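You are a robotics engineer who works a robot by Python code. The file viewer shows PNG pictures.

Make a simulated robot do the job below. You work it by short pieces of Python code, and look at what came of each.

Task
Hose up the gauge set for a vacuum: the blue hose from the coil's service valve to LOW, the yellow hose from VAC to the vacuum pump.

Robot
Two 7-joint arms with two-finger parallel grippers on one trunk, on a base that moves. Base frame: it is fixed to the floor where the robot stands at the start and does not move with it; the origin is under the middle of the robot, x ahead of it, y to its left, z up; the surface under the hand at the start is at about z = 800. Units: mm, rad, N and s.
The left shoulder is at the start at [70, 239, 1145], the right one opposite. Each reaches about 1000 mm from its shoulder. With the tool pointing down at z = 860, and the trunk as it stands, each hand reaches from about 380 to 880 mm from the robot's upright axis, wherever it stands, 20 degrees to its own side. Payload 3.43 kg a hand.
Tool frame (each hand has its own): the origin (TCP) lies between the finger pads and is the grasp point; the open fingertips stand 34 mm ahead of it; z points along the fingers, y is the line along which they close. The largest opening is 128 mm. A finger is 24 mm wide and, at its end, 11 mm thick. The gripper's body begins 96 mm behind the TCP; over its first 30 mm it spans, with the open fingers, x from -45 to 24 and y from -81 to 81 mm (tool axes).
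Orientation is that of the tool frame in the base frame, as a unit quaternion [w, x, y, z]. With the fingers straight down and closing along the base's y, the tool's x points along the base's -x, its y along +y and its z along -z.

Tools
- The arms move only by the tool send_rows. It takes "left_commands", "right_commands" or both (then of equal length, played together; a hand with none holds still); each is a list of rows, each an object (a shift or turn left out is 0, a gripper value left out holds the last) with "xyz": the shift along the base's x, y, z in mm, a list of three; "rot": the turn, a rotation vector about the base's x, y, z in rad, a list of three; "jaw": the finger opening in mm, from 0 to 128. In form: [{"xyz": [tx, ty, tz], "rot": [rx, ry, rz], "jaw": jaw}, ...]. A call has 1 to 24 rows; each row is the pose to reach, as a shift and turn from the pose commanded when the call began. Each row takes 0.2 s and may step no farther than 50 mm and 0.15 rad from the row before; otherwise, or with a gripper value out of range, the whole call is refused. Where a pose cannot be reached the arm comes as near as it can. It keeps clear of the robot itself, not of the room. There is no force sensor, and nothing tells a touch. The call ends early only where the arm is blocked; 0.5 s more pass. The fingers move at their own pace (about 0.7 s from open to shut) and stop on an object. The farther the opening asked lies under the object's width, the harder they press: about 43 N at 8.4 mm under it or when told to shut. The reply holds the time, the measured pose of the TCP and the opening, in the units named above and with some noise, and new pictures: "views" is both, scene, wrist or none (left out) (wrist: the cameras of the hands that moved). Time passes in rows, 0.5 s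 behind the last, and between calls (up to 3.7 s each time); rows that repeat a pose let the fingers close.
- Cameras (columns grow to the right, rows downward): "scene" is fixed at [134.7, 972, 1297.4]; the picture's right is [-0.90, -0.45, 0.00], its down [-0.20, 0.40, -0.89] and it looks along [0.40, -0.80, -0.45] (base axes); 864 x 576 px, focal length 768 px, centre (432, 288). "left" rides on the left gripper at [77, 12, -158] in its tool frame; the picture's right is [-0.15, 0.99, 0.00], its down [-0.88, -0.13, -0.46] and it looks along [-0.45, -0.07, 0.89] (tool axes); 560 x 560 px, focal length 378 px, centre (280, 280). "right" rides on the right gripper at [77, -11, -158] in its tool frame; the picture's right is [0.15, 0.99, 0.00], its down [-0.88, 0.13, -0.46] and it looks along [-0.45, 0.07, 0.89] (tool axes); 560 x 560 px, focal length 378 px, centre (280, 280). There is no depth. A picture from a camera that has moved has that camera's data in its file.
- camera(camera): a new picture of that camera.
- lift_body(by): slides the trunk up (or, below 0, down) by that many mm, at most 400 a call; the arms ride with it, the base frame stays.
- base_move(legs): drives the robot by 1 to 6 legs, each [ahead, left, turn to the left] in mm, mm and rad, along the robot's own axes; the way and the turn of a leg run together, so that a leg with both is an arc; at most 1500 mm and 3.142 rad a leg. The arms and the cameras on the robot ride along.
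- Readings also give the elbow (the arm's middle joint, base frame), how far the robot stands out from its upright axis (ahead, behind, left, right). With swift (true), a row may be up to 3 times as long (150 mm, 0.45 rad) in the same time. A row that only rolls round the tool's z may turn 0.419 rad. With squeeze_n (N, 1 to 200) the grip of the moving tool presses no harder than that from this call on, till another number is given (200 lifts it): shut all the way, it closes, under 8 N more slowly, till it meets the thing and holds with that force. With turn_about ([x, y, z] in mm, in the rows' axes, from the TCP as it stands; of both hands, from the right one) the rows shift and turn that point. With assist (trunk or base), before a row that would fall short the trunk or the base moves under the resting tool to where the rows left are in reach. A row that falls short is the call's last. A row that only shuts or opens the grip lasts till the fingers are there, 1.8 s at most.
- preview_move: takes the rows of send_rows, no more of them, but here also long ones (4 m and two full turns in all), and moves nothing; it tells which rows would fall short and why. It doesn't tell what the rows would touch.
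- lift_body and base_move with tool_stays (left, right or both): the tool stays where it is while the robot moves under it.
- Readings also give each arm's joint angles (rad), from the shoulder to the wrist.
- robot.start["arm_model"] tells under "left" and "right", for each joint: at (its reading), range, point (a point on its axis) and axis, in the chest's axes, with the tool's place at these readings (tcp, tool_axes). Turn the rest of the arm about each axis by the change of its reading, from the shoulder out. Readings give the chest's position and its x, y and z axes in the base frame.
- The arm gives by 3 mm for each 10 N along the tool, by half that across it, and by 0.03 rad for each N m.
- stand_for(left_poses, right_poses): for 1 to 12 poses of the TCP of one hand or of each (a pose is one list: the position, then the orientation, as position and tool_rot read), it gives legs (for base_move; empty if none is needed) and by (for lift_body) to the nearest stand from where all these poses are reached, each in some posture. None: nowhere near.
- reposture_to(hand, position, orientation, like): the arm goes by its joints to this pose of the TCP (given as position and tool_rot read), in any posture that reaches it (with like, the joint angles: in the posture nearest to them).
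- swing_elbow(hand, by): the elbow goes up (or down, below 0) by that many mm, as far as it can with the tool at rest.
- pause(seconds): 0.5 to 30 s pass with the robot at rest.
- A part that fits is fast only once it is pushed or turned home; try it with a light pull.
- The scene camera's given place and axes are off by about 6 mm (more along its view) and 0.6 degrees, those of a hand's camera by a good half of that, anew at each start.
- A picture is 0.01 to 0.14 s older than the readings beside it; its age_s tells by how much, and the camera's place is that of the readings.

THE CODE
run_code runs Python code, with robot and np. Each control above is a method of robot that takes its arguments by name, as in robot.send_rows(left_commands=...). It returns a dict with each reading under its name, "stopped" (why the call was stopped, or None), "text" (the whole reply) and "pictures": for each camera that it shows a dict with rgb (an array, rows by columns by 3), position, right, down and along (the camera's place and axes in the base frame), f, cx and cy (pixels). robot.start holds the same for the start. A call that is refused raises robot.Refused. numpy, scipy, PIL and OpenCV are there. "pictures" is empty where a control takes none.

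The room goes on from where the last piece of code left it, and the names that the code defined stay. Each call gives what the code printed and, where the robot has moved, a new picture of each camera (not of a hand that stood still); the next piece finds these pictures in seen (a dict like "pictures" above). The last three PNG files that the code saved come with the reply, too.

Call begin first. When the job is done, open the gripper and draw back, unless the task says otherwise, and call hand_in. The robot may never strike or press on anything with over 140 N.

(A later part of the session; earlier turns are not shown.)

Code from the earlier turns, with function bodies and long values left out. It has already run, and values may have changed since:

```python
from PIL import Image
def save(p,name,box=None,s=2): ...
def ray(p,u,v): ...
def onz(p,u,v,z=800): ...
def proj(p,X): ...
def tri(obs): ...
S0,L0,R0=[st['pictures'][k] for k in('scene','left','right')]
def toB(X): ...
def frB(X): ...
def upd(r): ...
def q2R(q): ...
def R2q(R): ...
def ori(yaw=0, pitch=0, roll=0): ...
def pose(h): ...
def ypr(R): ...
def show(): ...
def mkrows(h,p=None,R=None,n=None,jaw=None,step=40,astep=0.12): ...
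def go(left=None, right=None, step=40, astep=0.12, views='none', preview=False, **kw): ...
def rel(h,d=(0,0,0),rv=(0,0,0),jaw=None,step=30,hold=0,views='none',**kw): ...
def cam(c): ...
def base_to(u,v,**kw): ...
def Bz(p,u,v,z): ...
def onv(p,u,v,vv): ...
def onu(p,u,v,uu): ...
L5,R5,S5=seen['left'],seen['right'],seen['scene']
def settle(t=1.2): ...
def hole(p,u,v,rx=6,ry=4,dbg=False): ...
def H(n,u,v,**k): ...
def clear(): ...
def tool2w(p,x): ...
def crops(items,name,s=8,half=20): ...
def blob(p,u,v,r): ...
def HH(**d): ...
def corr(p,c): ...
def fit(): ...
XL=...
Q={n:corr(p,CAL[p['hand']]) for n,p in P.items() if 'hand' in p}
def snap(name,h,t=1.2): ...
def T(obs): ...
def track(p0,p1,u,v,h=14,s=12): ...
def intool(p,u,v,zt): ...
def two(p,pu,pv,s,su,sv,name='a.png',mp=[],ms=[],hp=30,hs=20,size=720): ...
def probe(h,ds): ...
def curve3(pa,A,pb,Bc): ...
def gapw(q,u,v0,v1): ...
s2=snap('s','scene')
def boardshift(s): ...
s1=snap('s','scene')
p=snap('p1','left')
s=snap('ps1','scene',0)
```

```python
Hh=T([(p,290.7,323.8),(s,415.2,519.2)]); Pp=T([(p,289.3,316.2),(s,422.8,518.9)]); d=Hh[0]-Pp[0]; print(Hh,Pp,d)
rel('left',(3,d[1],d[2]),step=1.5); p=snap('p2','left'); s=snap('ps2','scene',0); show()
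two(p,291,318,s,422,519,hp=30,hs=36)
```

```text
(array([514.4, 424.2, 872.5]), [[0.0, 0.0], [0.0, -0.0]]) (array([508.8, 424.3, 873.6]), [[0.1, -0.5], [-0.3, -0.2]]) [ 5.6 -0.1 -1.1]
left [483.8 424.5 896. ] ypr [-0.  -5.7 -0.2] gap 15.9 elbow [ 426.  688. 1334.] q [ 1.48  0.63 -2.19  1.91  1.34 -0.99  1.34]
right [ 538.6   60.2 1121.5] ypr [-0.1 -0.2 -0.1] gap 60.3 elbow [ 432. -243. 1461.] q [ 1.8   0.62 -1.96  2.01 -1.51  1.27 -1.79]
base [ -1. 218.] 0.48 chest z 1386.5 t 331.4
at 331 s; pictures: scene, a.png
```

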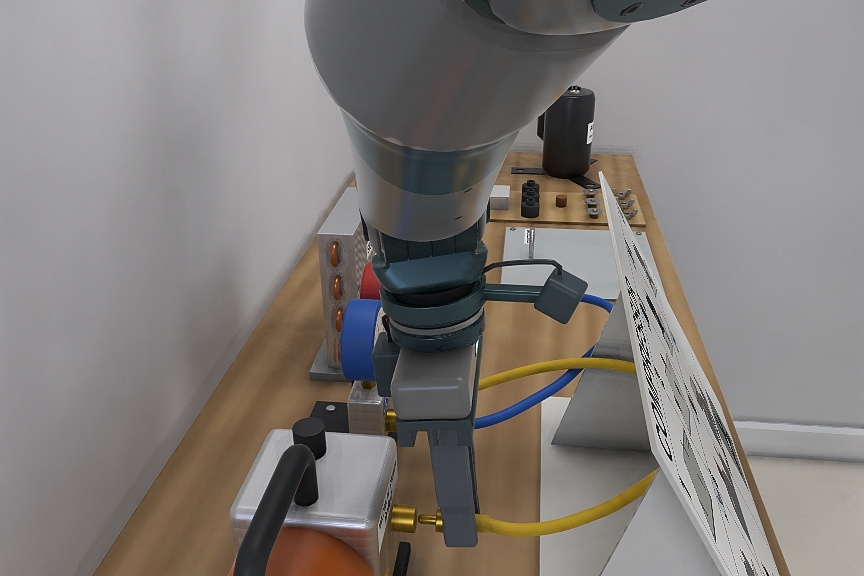

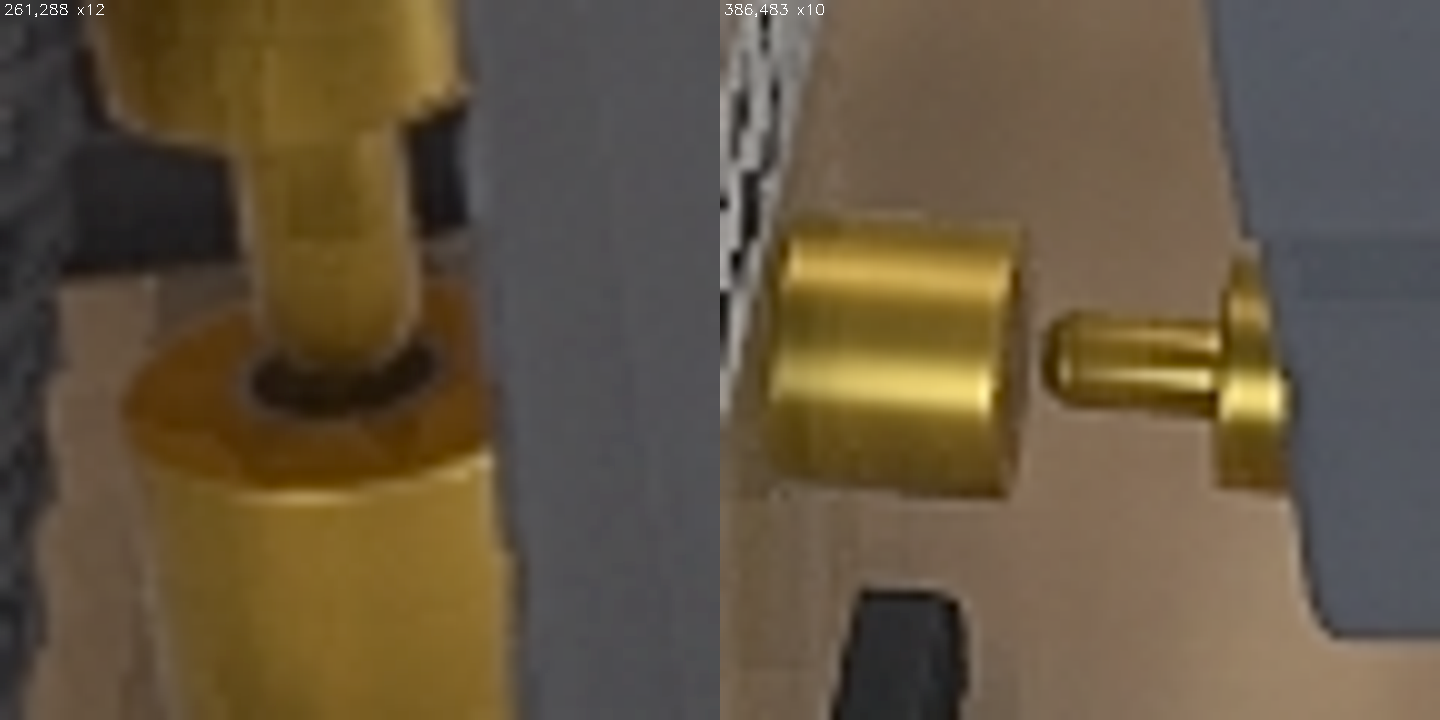

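```python
rel('left',(7,0,-0.2),step=2); p=snap('p3','left',0.8); s=snap('ps3','scene',0); show()
two(p,289,312,s,422,519,hp=30,hs=36)
```

```text
left [490.2 424.9 896.2] ypr [-0.  -5.9 -0. ] gap 15.9 elbow [ 430.  682. 1336.] q [ 1.47  0.62 -2.19  1.87  1.36 -0.98  1.32]
right [ 538.4   60.4 1121.6] ypr [-0.1 -0.2 -0.1] gap 60.3 elbow [ 432. -245. 1458.] q [ 1.79  0.62 -1.96  2.01 -1.52  1.26 -1.79]
base [ -1. 218.] 0.48 chest z 1392.0 t 333.3
at 333 s; pictures: scene, left, a.png
```

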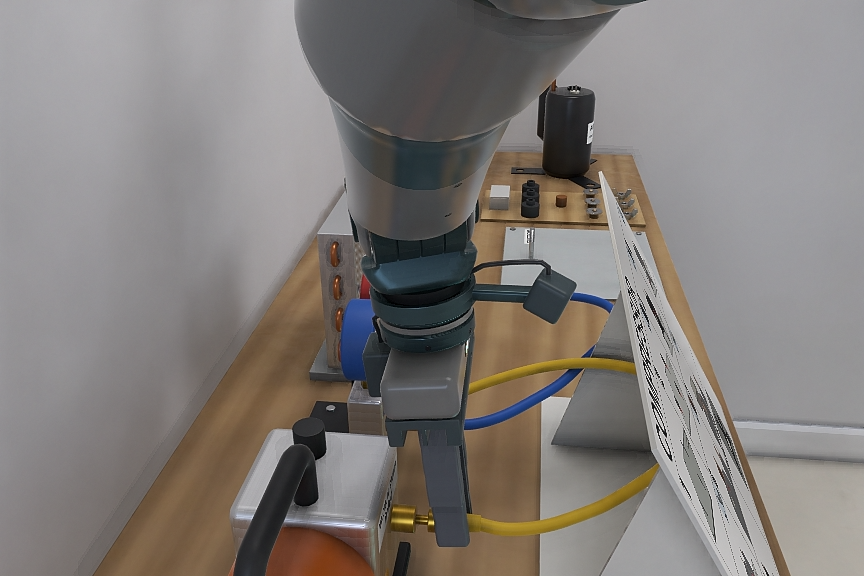

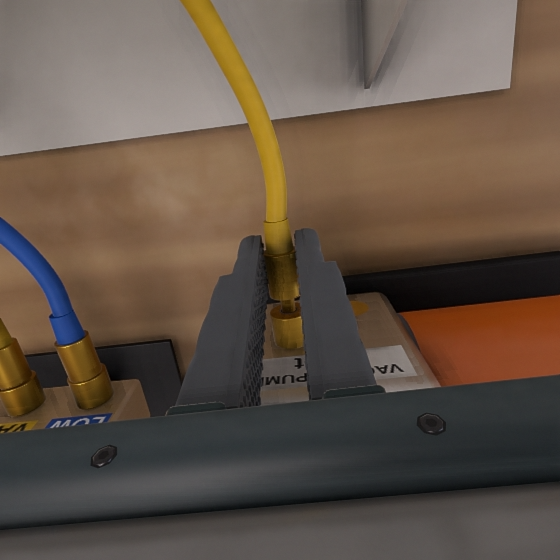

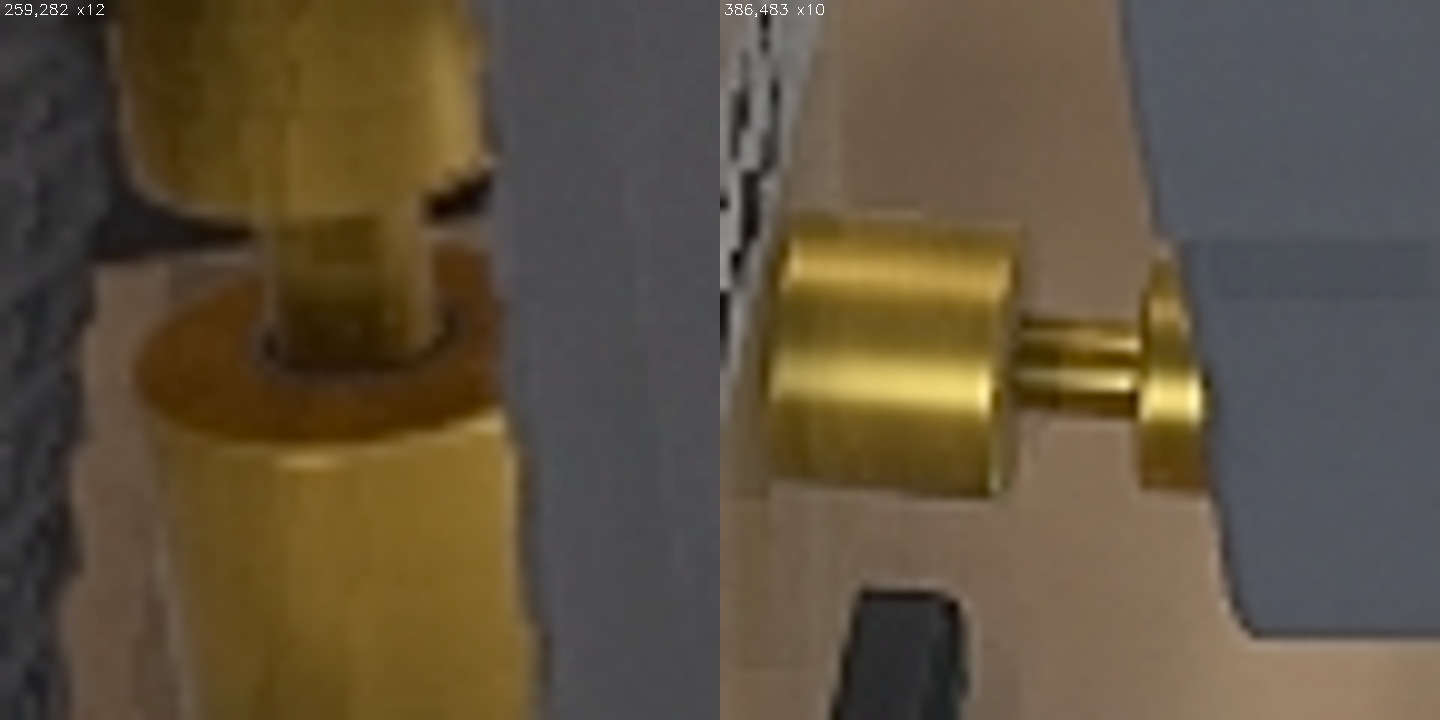

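```python
qs=probe('left',[3,3,3,3,2.5]); s=snap('ps4','scene',0); print('pump shift',track(S5,s,240,512,(14,14),10))
two(qs[-1],286,295,s,422,519,hp=45,hs=36)
```

```text
3 [493.043 424.64  896.4  ] [ 0.083 -5.958 -0.141]
3 [492.576 425.123 895.3  ] [ 0.199 -6.183 -0.096]
3 [495.649 425.419 895.8  ] [-0.027 -6.297 -0.089]
3 [498.479 424.422 896.7  ] [-0.028 -6.184 -0.108]
2.5 [498.923 424.478 896.8  ] [-0.02  -6.391  0.044]
pump shift [-0.067 -0.042]
at 340 s; pictures: scene, left, a.png
```

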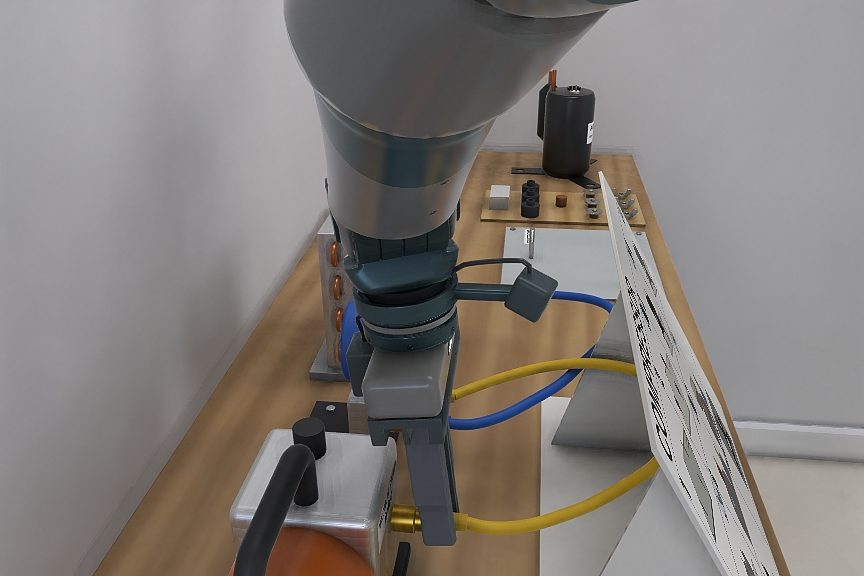

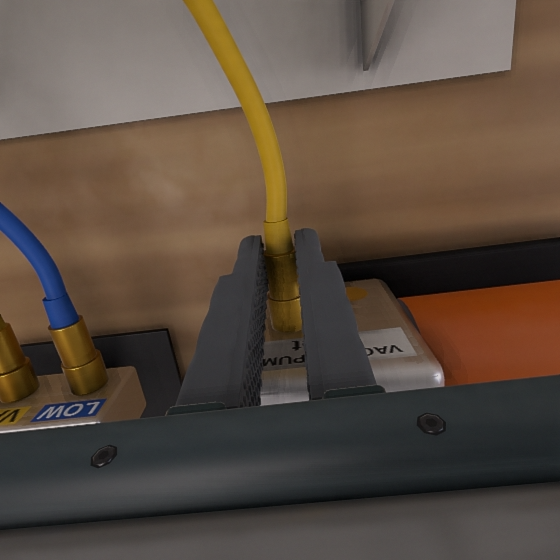

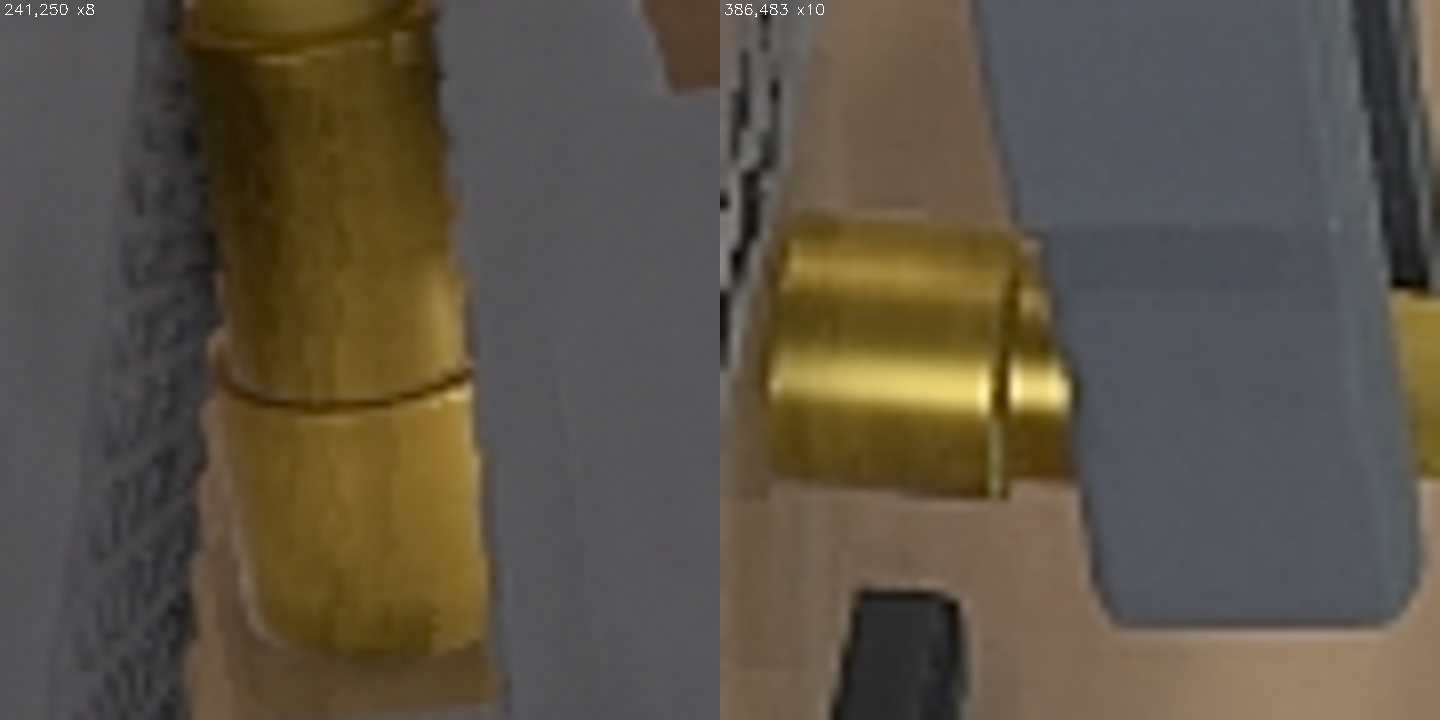

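```python
q0=qs[-1]; qs=probe('left',[1.5,-4.5,-3,-1.5]); print([gapw(q,282,293,310) for q in [q0]+qs])
qs2=probe('left',[9]); print(gapw(qs2[0],282,293,310))
rel('left',(-4,0,0),step=2); rel('left',jaw=40,hold=2); p=snap('p5','left',0.5); show()
crops([(q,285,297,[]) for q in [qs[0],qs[-1],qs2[0],p]],'a.png',9,30)
```

```text
1.5 [500.088 424.174 896.4  ] [-0.025 -6.523 -0.05 ]
-4.5 [499.96  424.113 896.2  ] [-0.028 -6.184 -0.108]
-3 [499.772 424.179 896.   ] [-0.032 -5.62  -0.205]
-1.5 [499.677 424.212 895.9  ] [-0.047 -5.483 -0.111]
[1.43, 1.38, 1.51, 1.69, 1.74]
9 [500.121 424.268 896.4  ] [-0.032 -6.542 -0.163]
1.35
left [502.2 425.9 896.3] ypr [ 0.1 -5.8 -0.2] gap 40.0 elbow [ 430.  681. 1337.] q [ 1.46  0.61 -2.17  1.84  1.38 -0.99  1.28]
right [ 538.3   60.1 1121.3] ypr [-0.1 -0.2 -0.1] gap 60.3 elbow [ 431. -248. 1459.] q [ 1.79  0.62 -1.96  2.01 -1.52  1.26 -1.79]
base [ -1. 218.] 0.48 chest z 1391.0 t 349.1
at 349 s; pictures: scene, left, a.png
```

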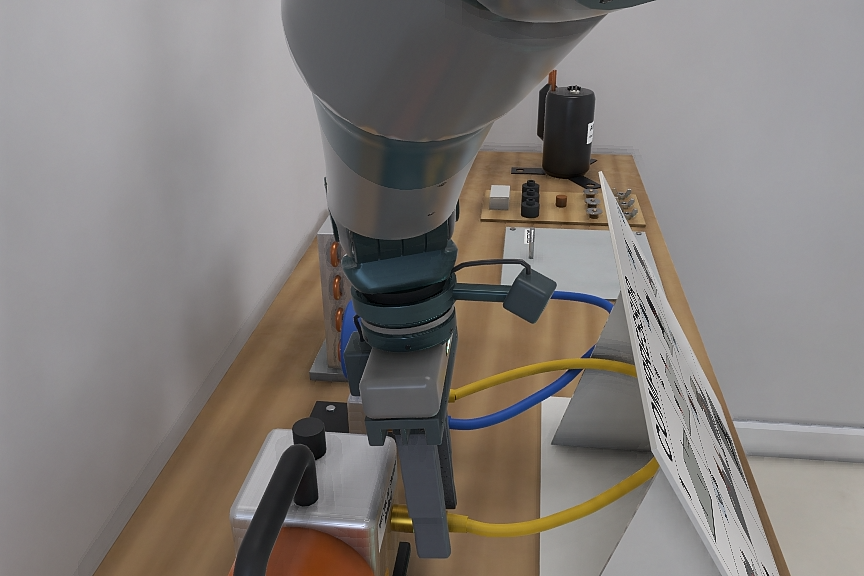

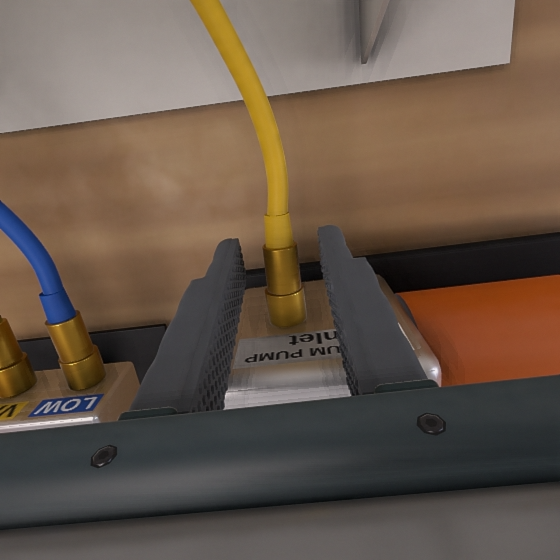

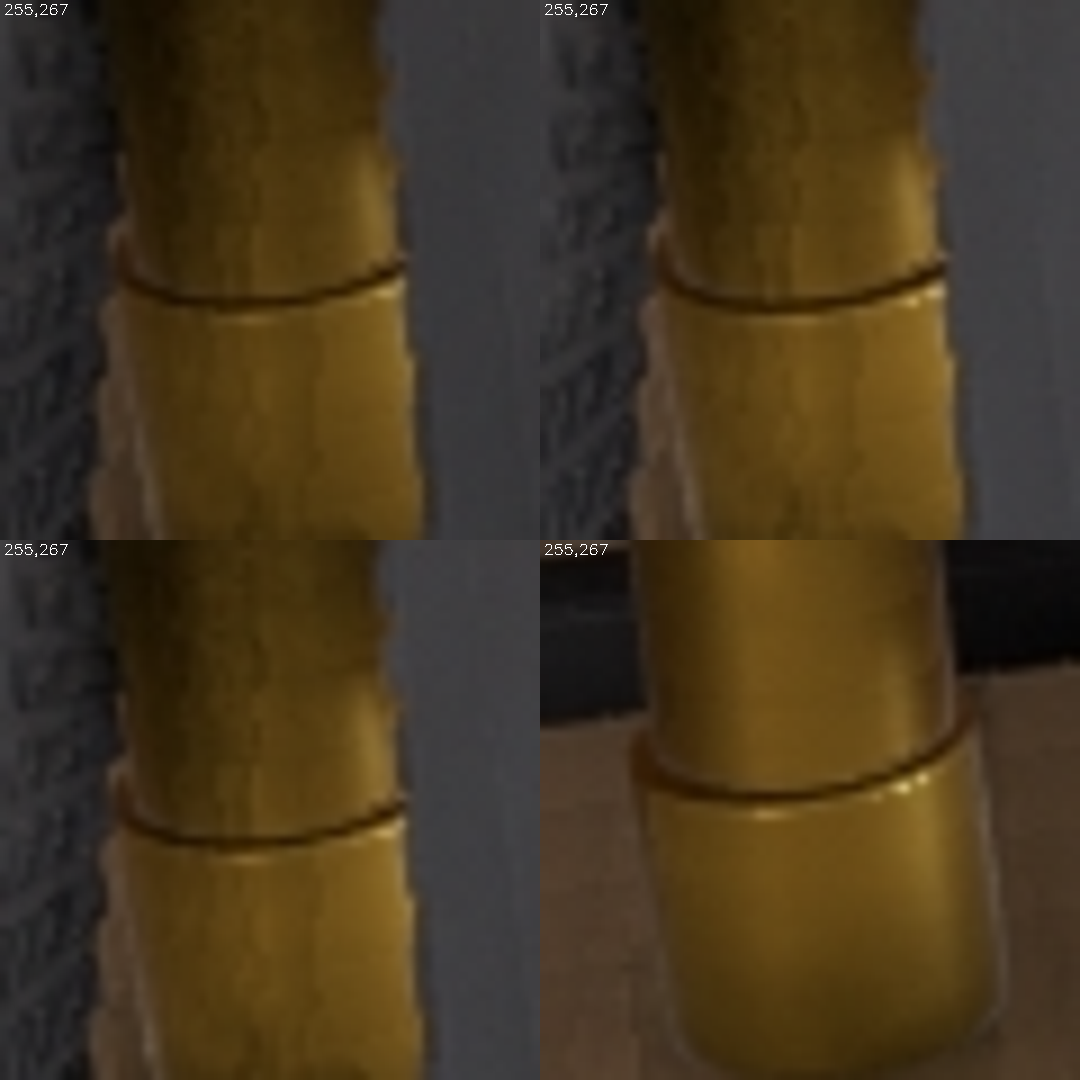

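```python
rel('left',(-3,0,60),step=12); rel('left',(0,0,120),jaw=100); settle(0.5)
go(left=([610,380,1080],ori(0,0,0),128),right=([610,40,1080],ori(0,0,0),128)); 
sa=snap('f0','scene'); settle(15); sb=snap('f1','scene',0); pl=snap('fl','left',0); pr=snap('fr','right',0); show(); print(boardshift(sb))
it=[]
for k,q in(('coil',pr),('LOW',pl),('VAC',pl),('pump',pl)):
    uv=proj(q,frB(XL[k]-[6,0,0])); it.append((q,uv[0],uv[1],[]))
crops(it,'a.png',8,30)
print('creep px',[track(sa,sb,*uv,(6,7),4).round(2) for uv in((459,292),(432,422),(438,395),(446,521))])
save(sb,'b.png',(370,250,670,560),4)
```

```text
left [ 612.2  378.5 1079.7] ypr [ 0.1 -0.   0.5] gap 127.8 elbow [ 449.  649. 1440.] q [ 1.74  0.54 -2.02  1.74  1.66 -1.2   1.16]
right [ 611.2   40.1 1079. ] ypr [-0.2  0.1 -0.1] gap 127.5 elbow [ 441. -239. 1424.] q [ 1.71  0.59 -1.96  1.76 -1.52  1.24 -2.  ]
base [ -1. 218.] 0.48 chest z 1386.0 t 370.9
(array([6.5, 0.5]), array([4.1, 1.7]))
creep px [array([-0.  ,  0.02]), array([0.  , 0.01]), array([-0.  ,  0.02]), array([-0.  ,  0.06])]
at 371 s; pictures: scene, right, left, a.png, b.png
```

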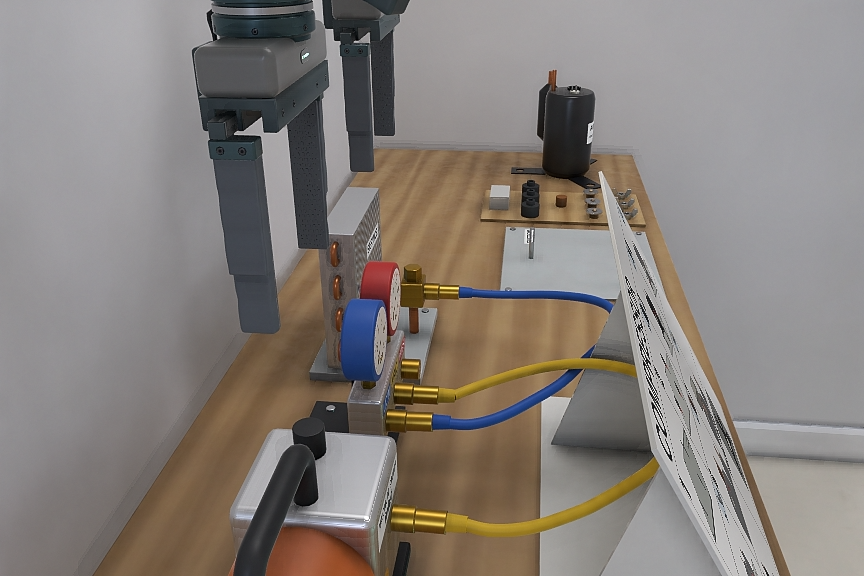

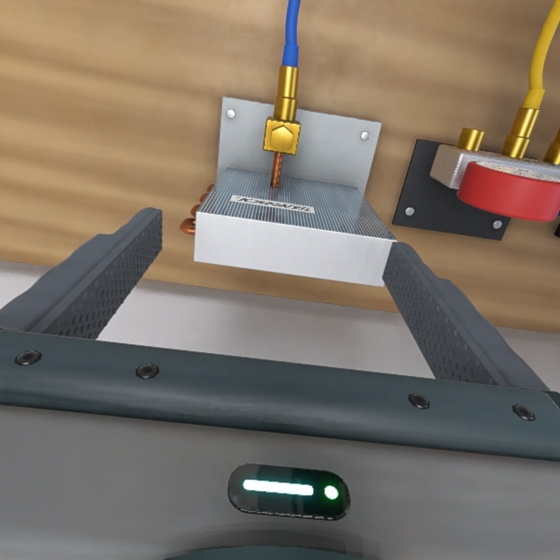

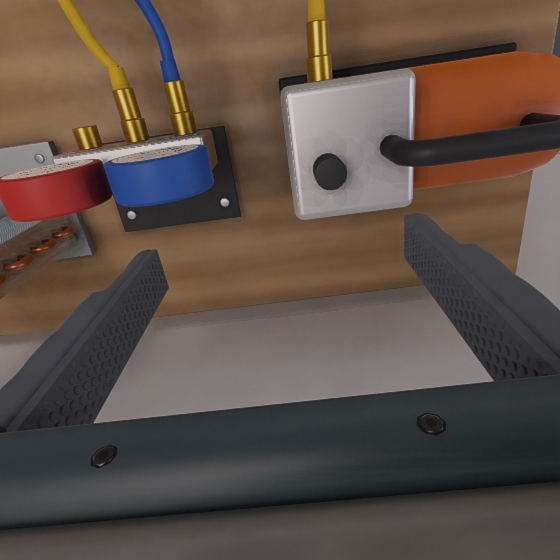

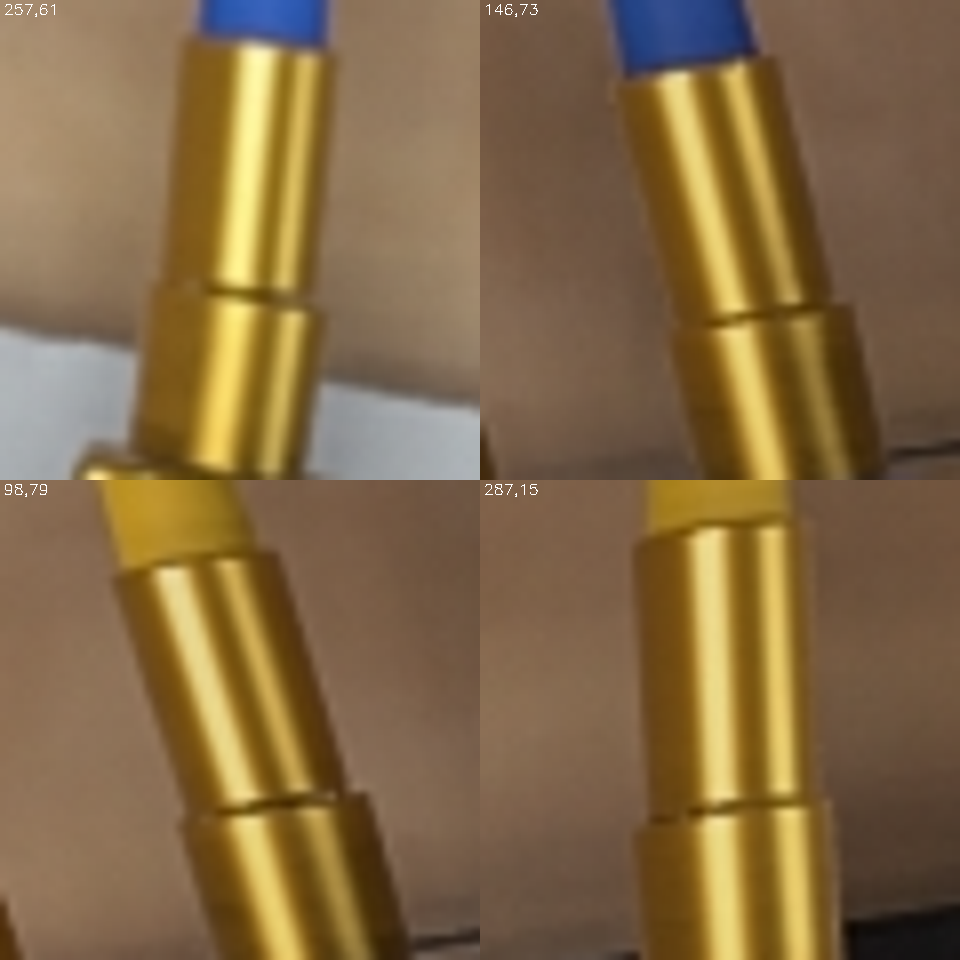

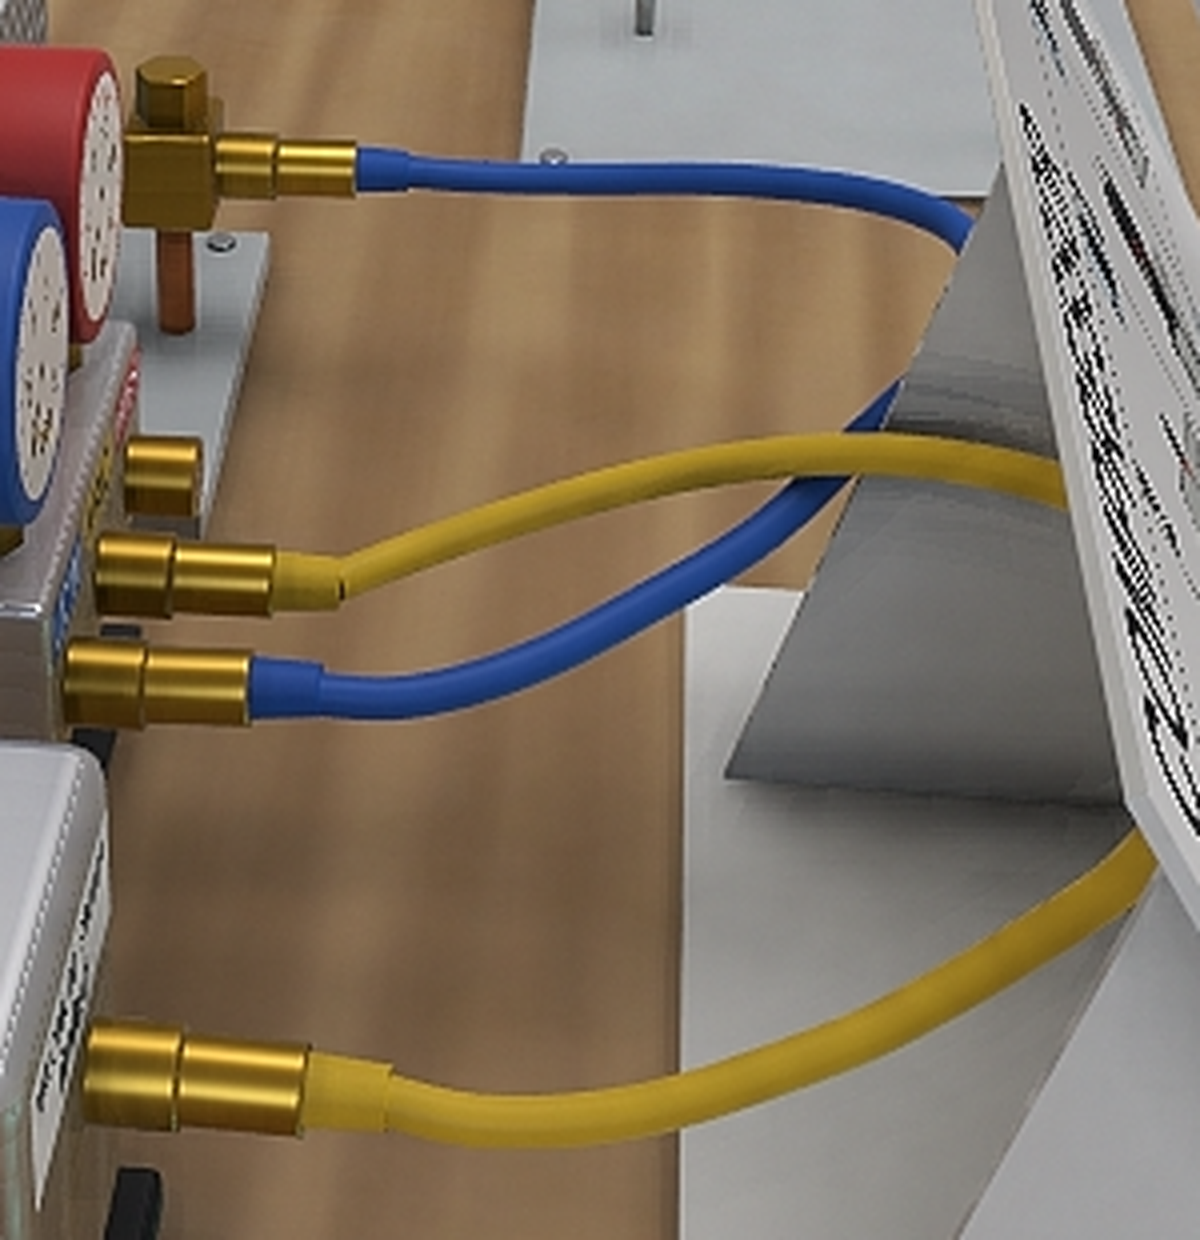

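```python
go(left=([560,400,1220],ori(0,0,0),128),right=([560,30,1220],ori(0,0,0),128)); s=snap('f2','scene'); show()
for n,uv,h in(('compressor',(568,170),14),('relay',(499,197),11),('grommets',(530,205),11),('cap',(561,201),7),('plate',(531,250),9),('coil',(335,250),12),('gauge',(362,335),16),('pump',(308,436),16),('stand',(552,441),9)):
    print(n,track(S0,s,*uv,h,12).round(1))
print('stand foot',Bz(Q['S'],545,444,806),Bz(s,551.5,444.5,806))
```

```text
left [ 559.1  401.2 1221.5] ypr [ 0.1  0.1 -0. ] gap 127.8 elbow [ 401.  695. 1520.] q [ 1.98  0.66 -1.94  1.94  1.83 -1.36  1.19]
right [ 558.9   30.5 1222.3] ypr [-0.2  0.1 -0.1] gap 127.5 elbow [ 402. -270. 1506.] q [ 1.94  0.69 -1.88  1.95 -1.33  1.41 -1.94]
base [ -1. 218.] 0.48 chest z 1388.3 t 374.1
compressor [ 0. -0.]
relay [0. 0.]
grommets [-0.  -0.1]
cap [-0.  0.]
plate [0. 0.]
coil [-0. -0.]
gauge [-0.  0.]
pump [-0.1  0.1]
stand [6.1 0.6]
stand foot [409.1 235.9 806. ] [402.6 236.  806. ]
at 374 s; pictures: scene, right, left
```

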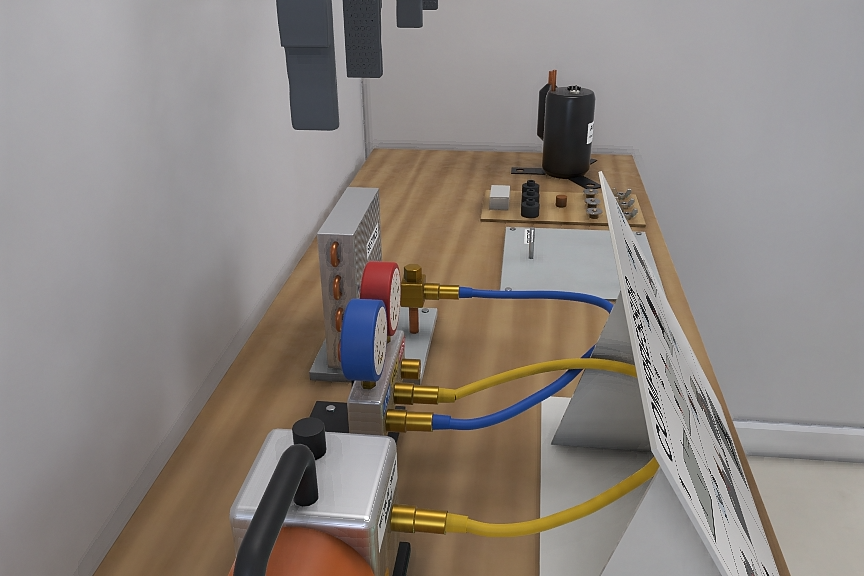

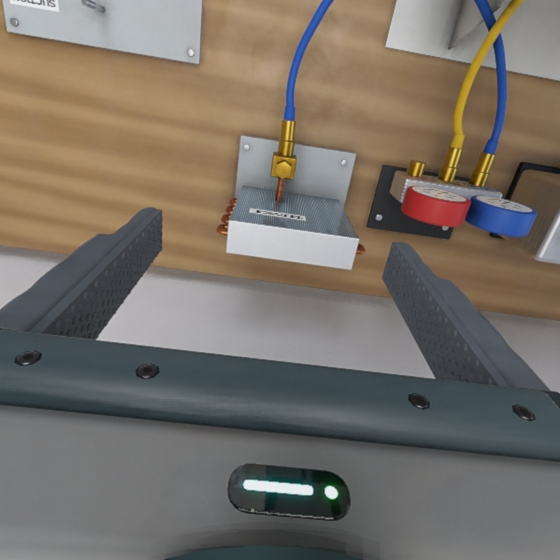

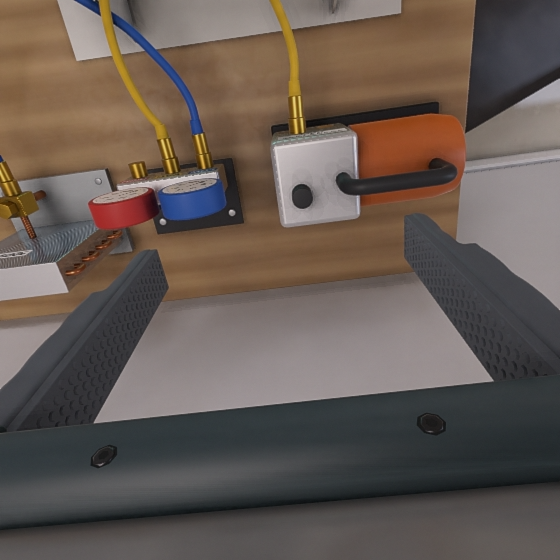

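Request:
hand_in()

```text
Handed in.
```

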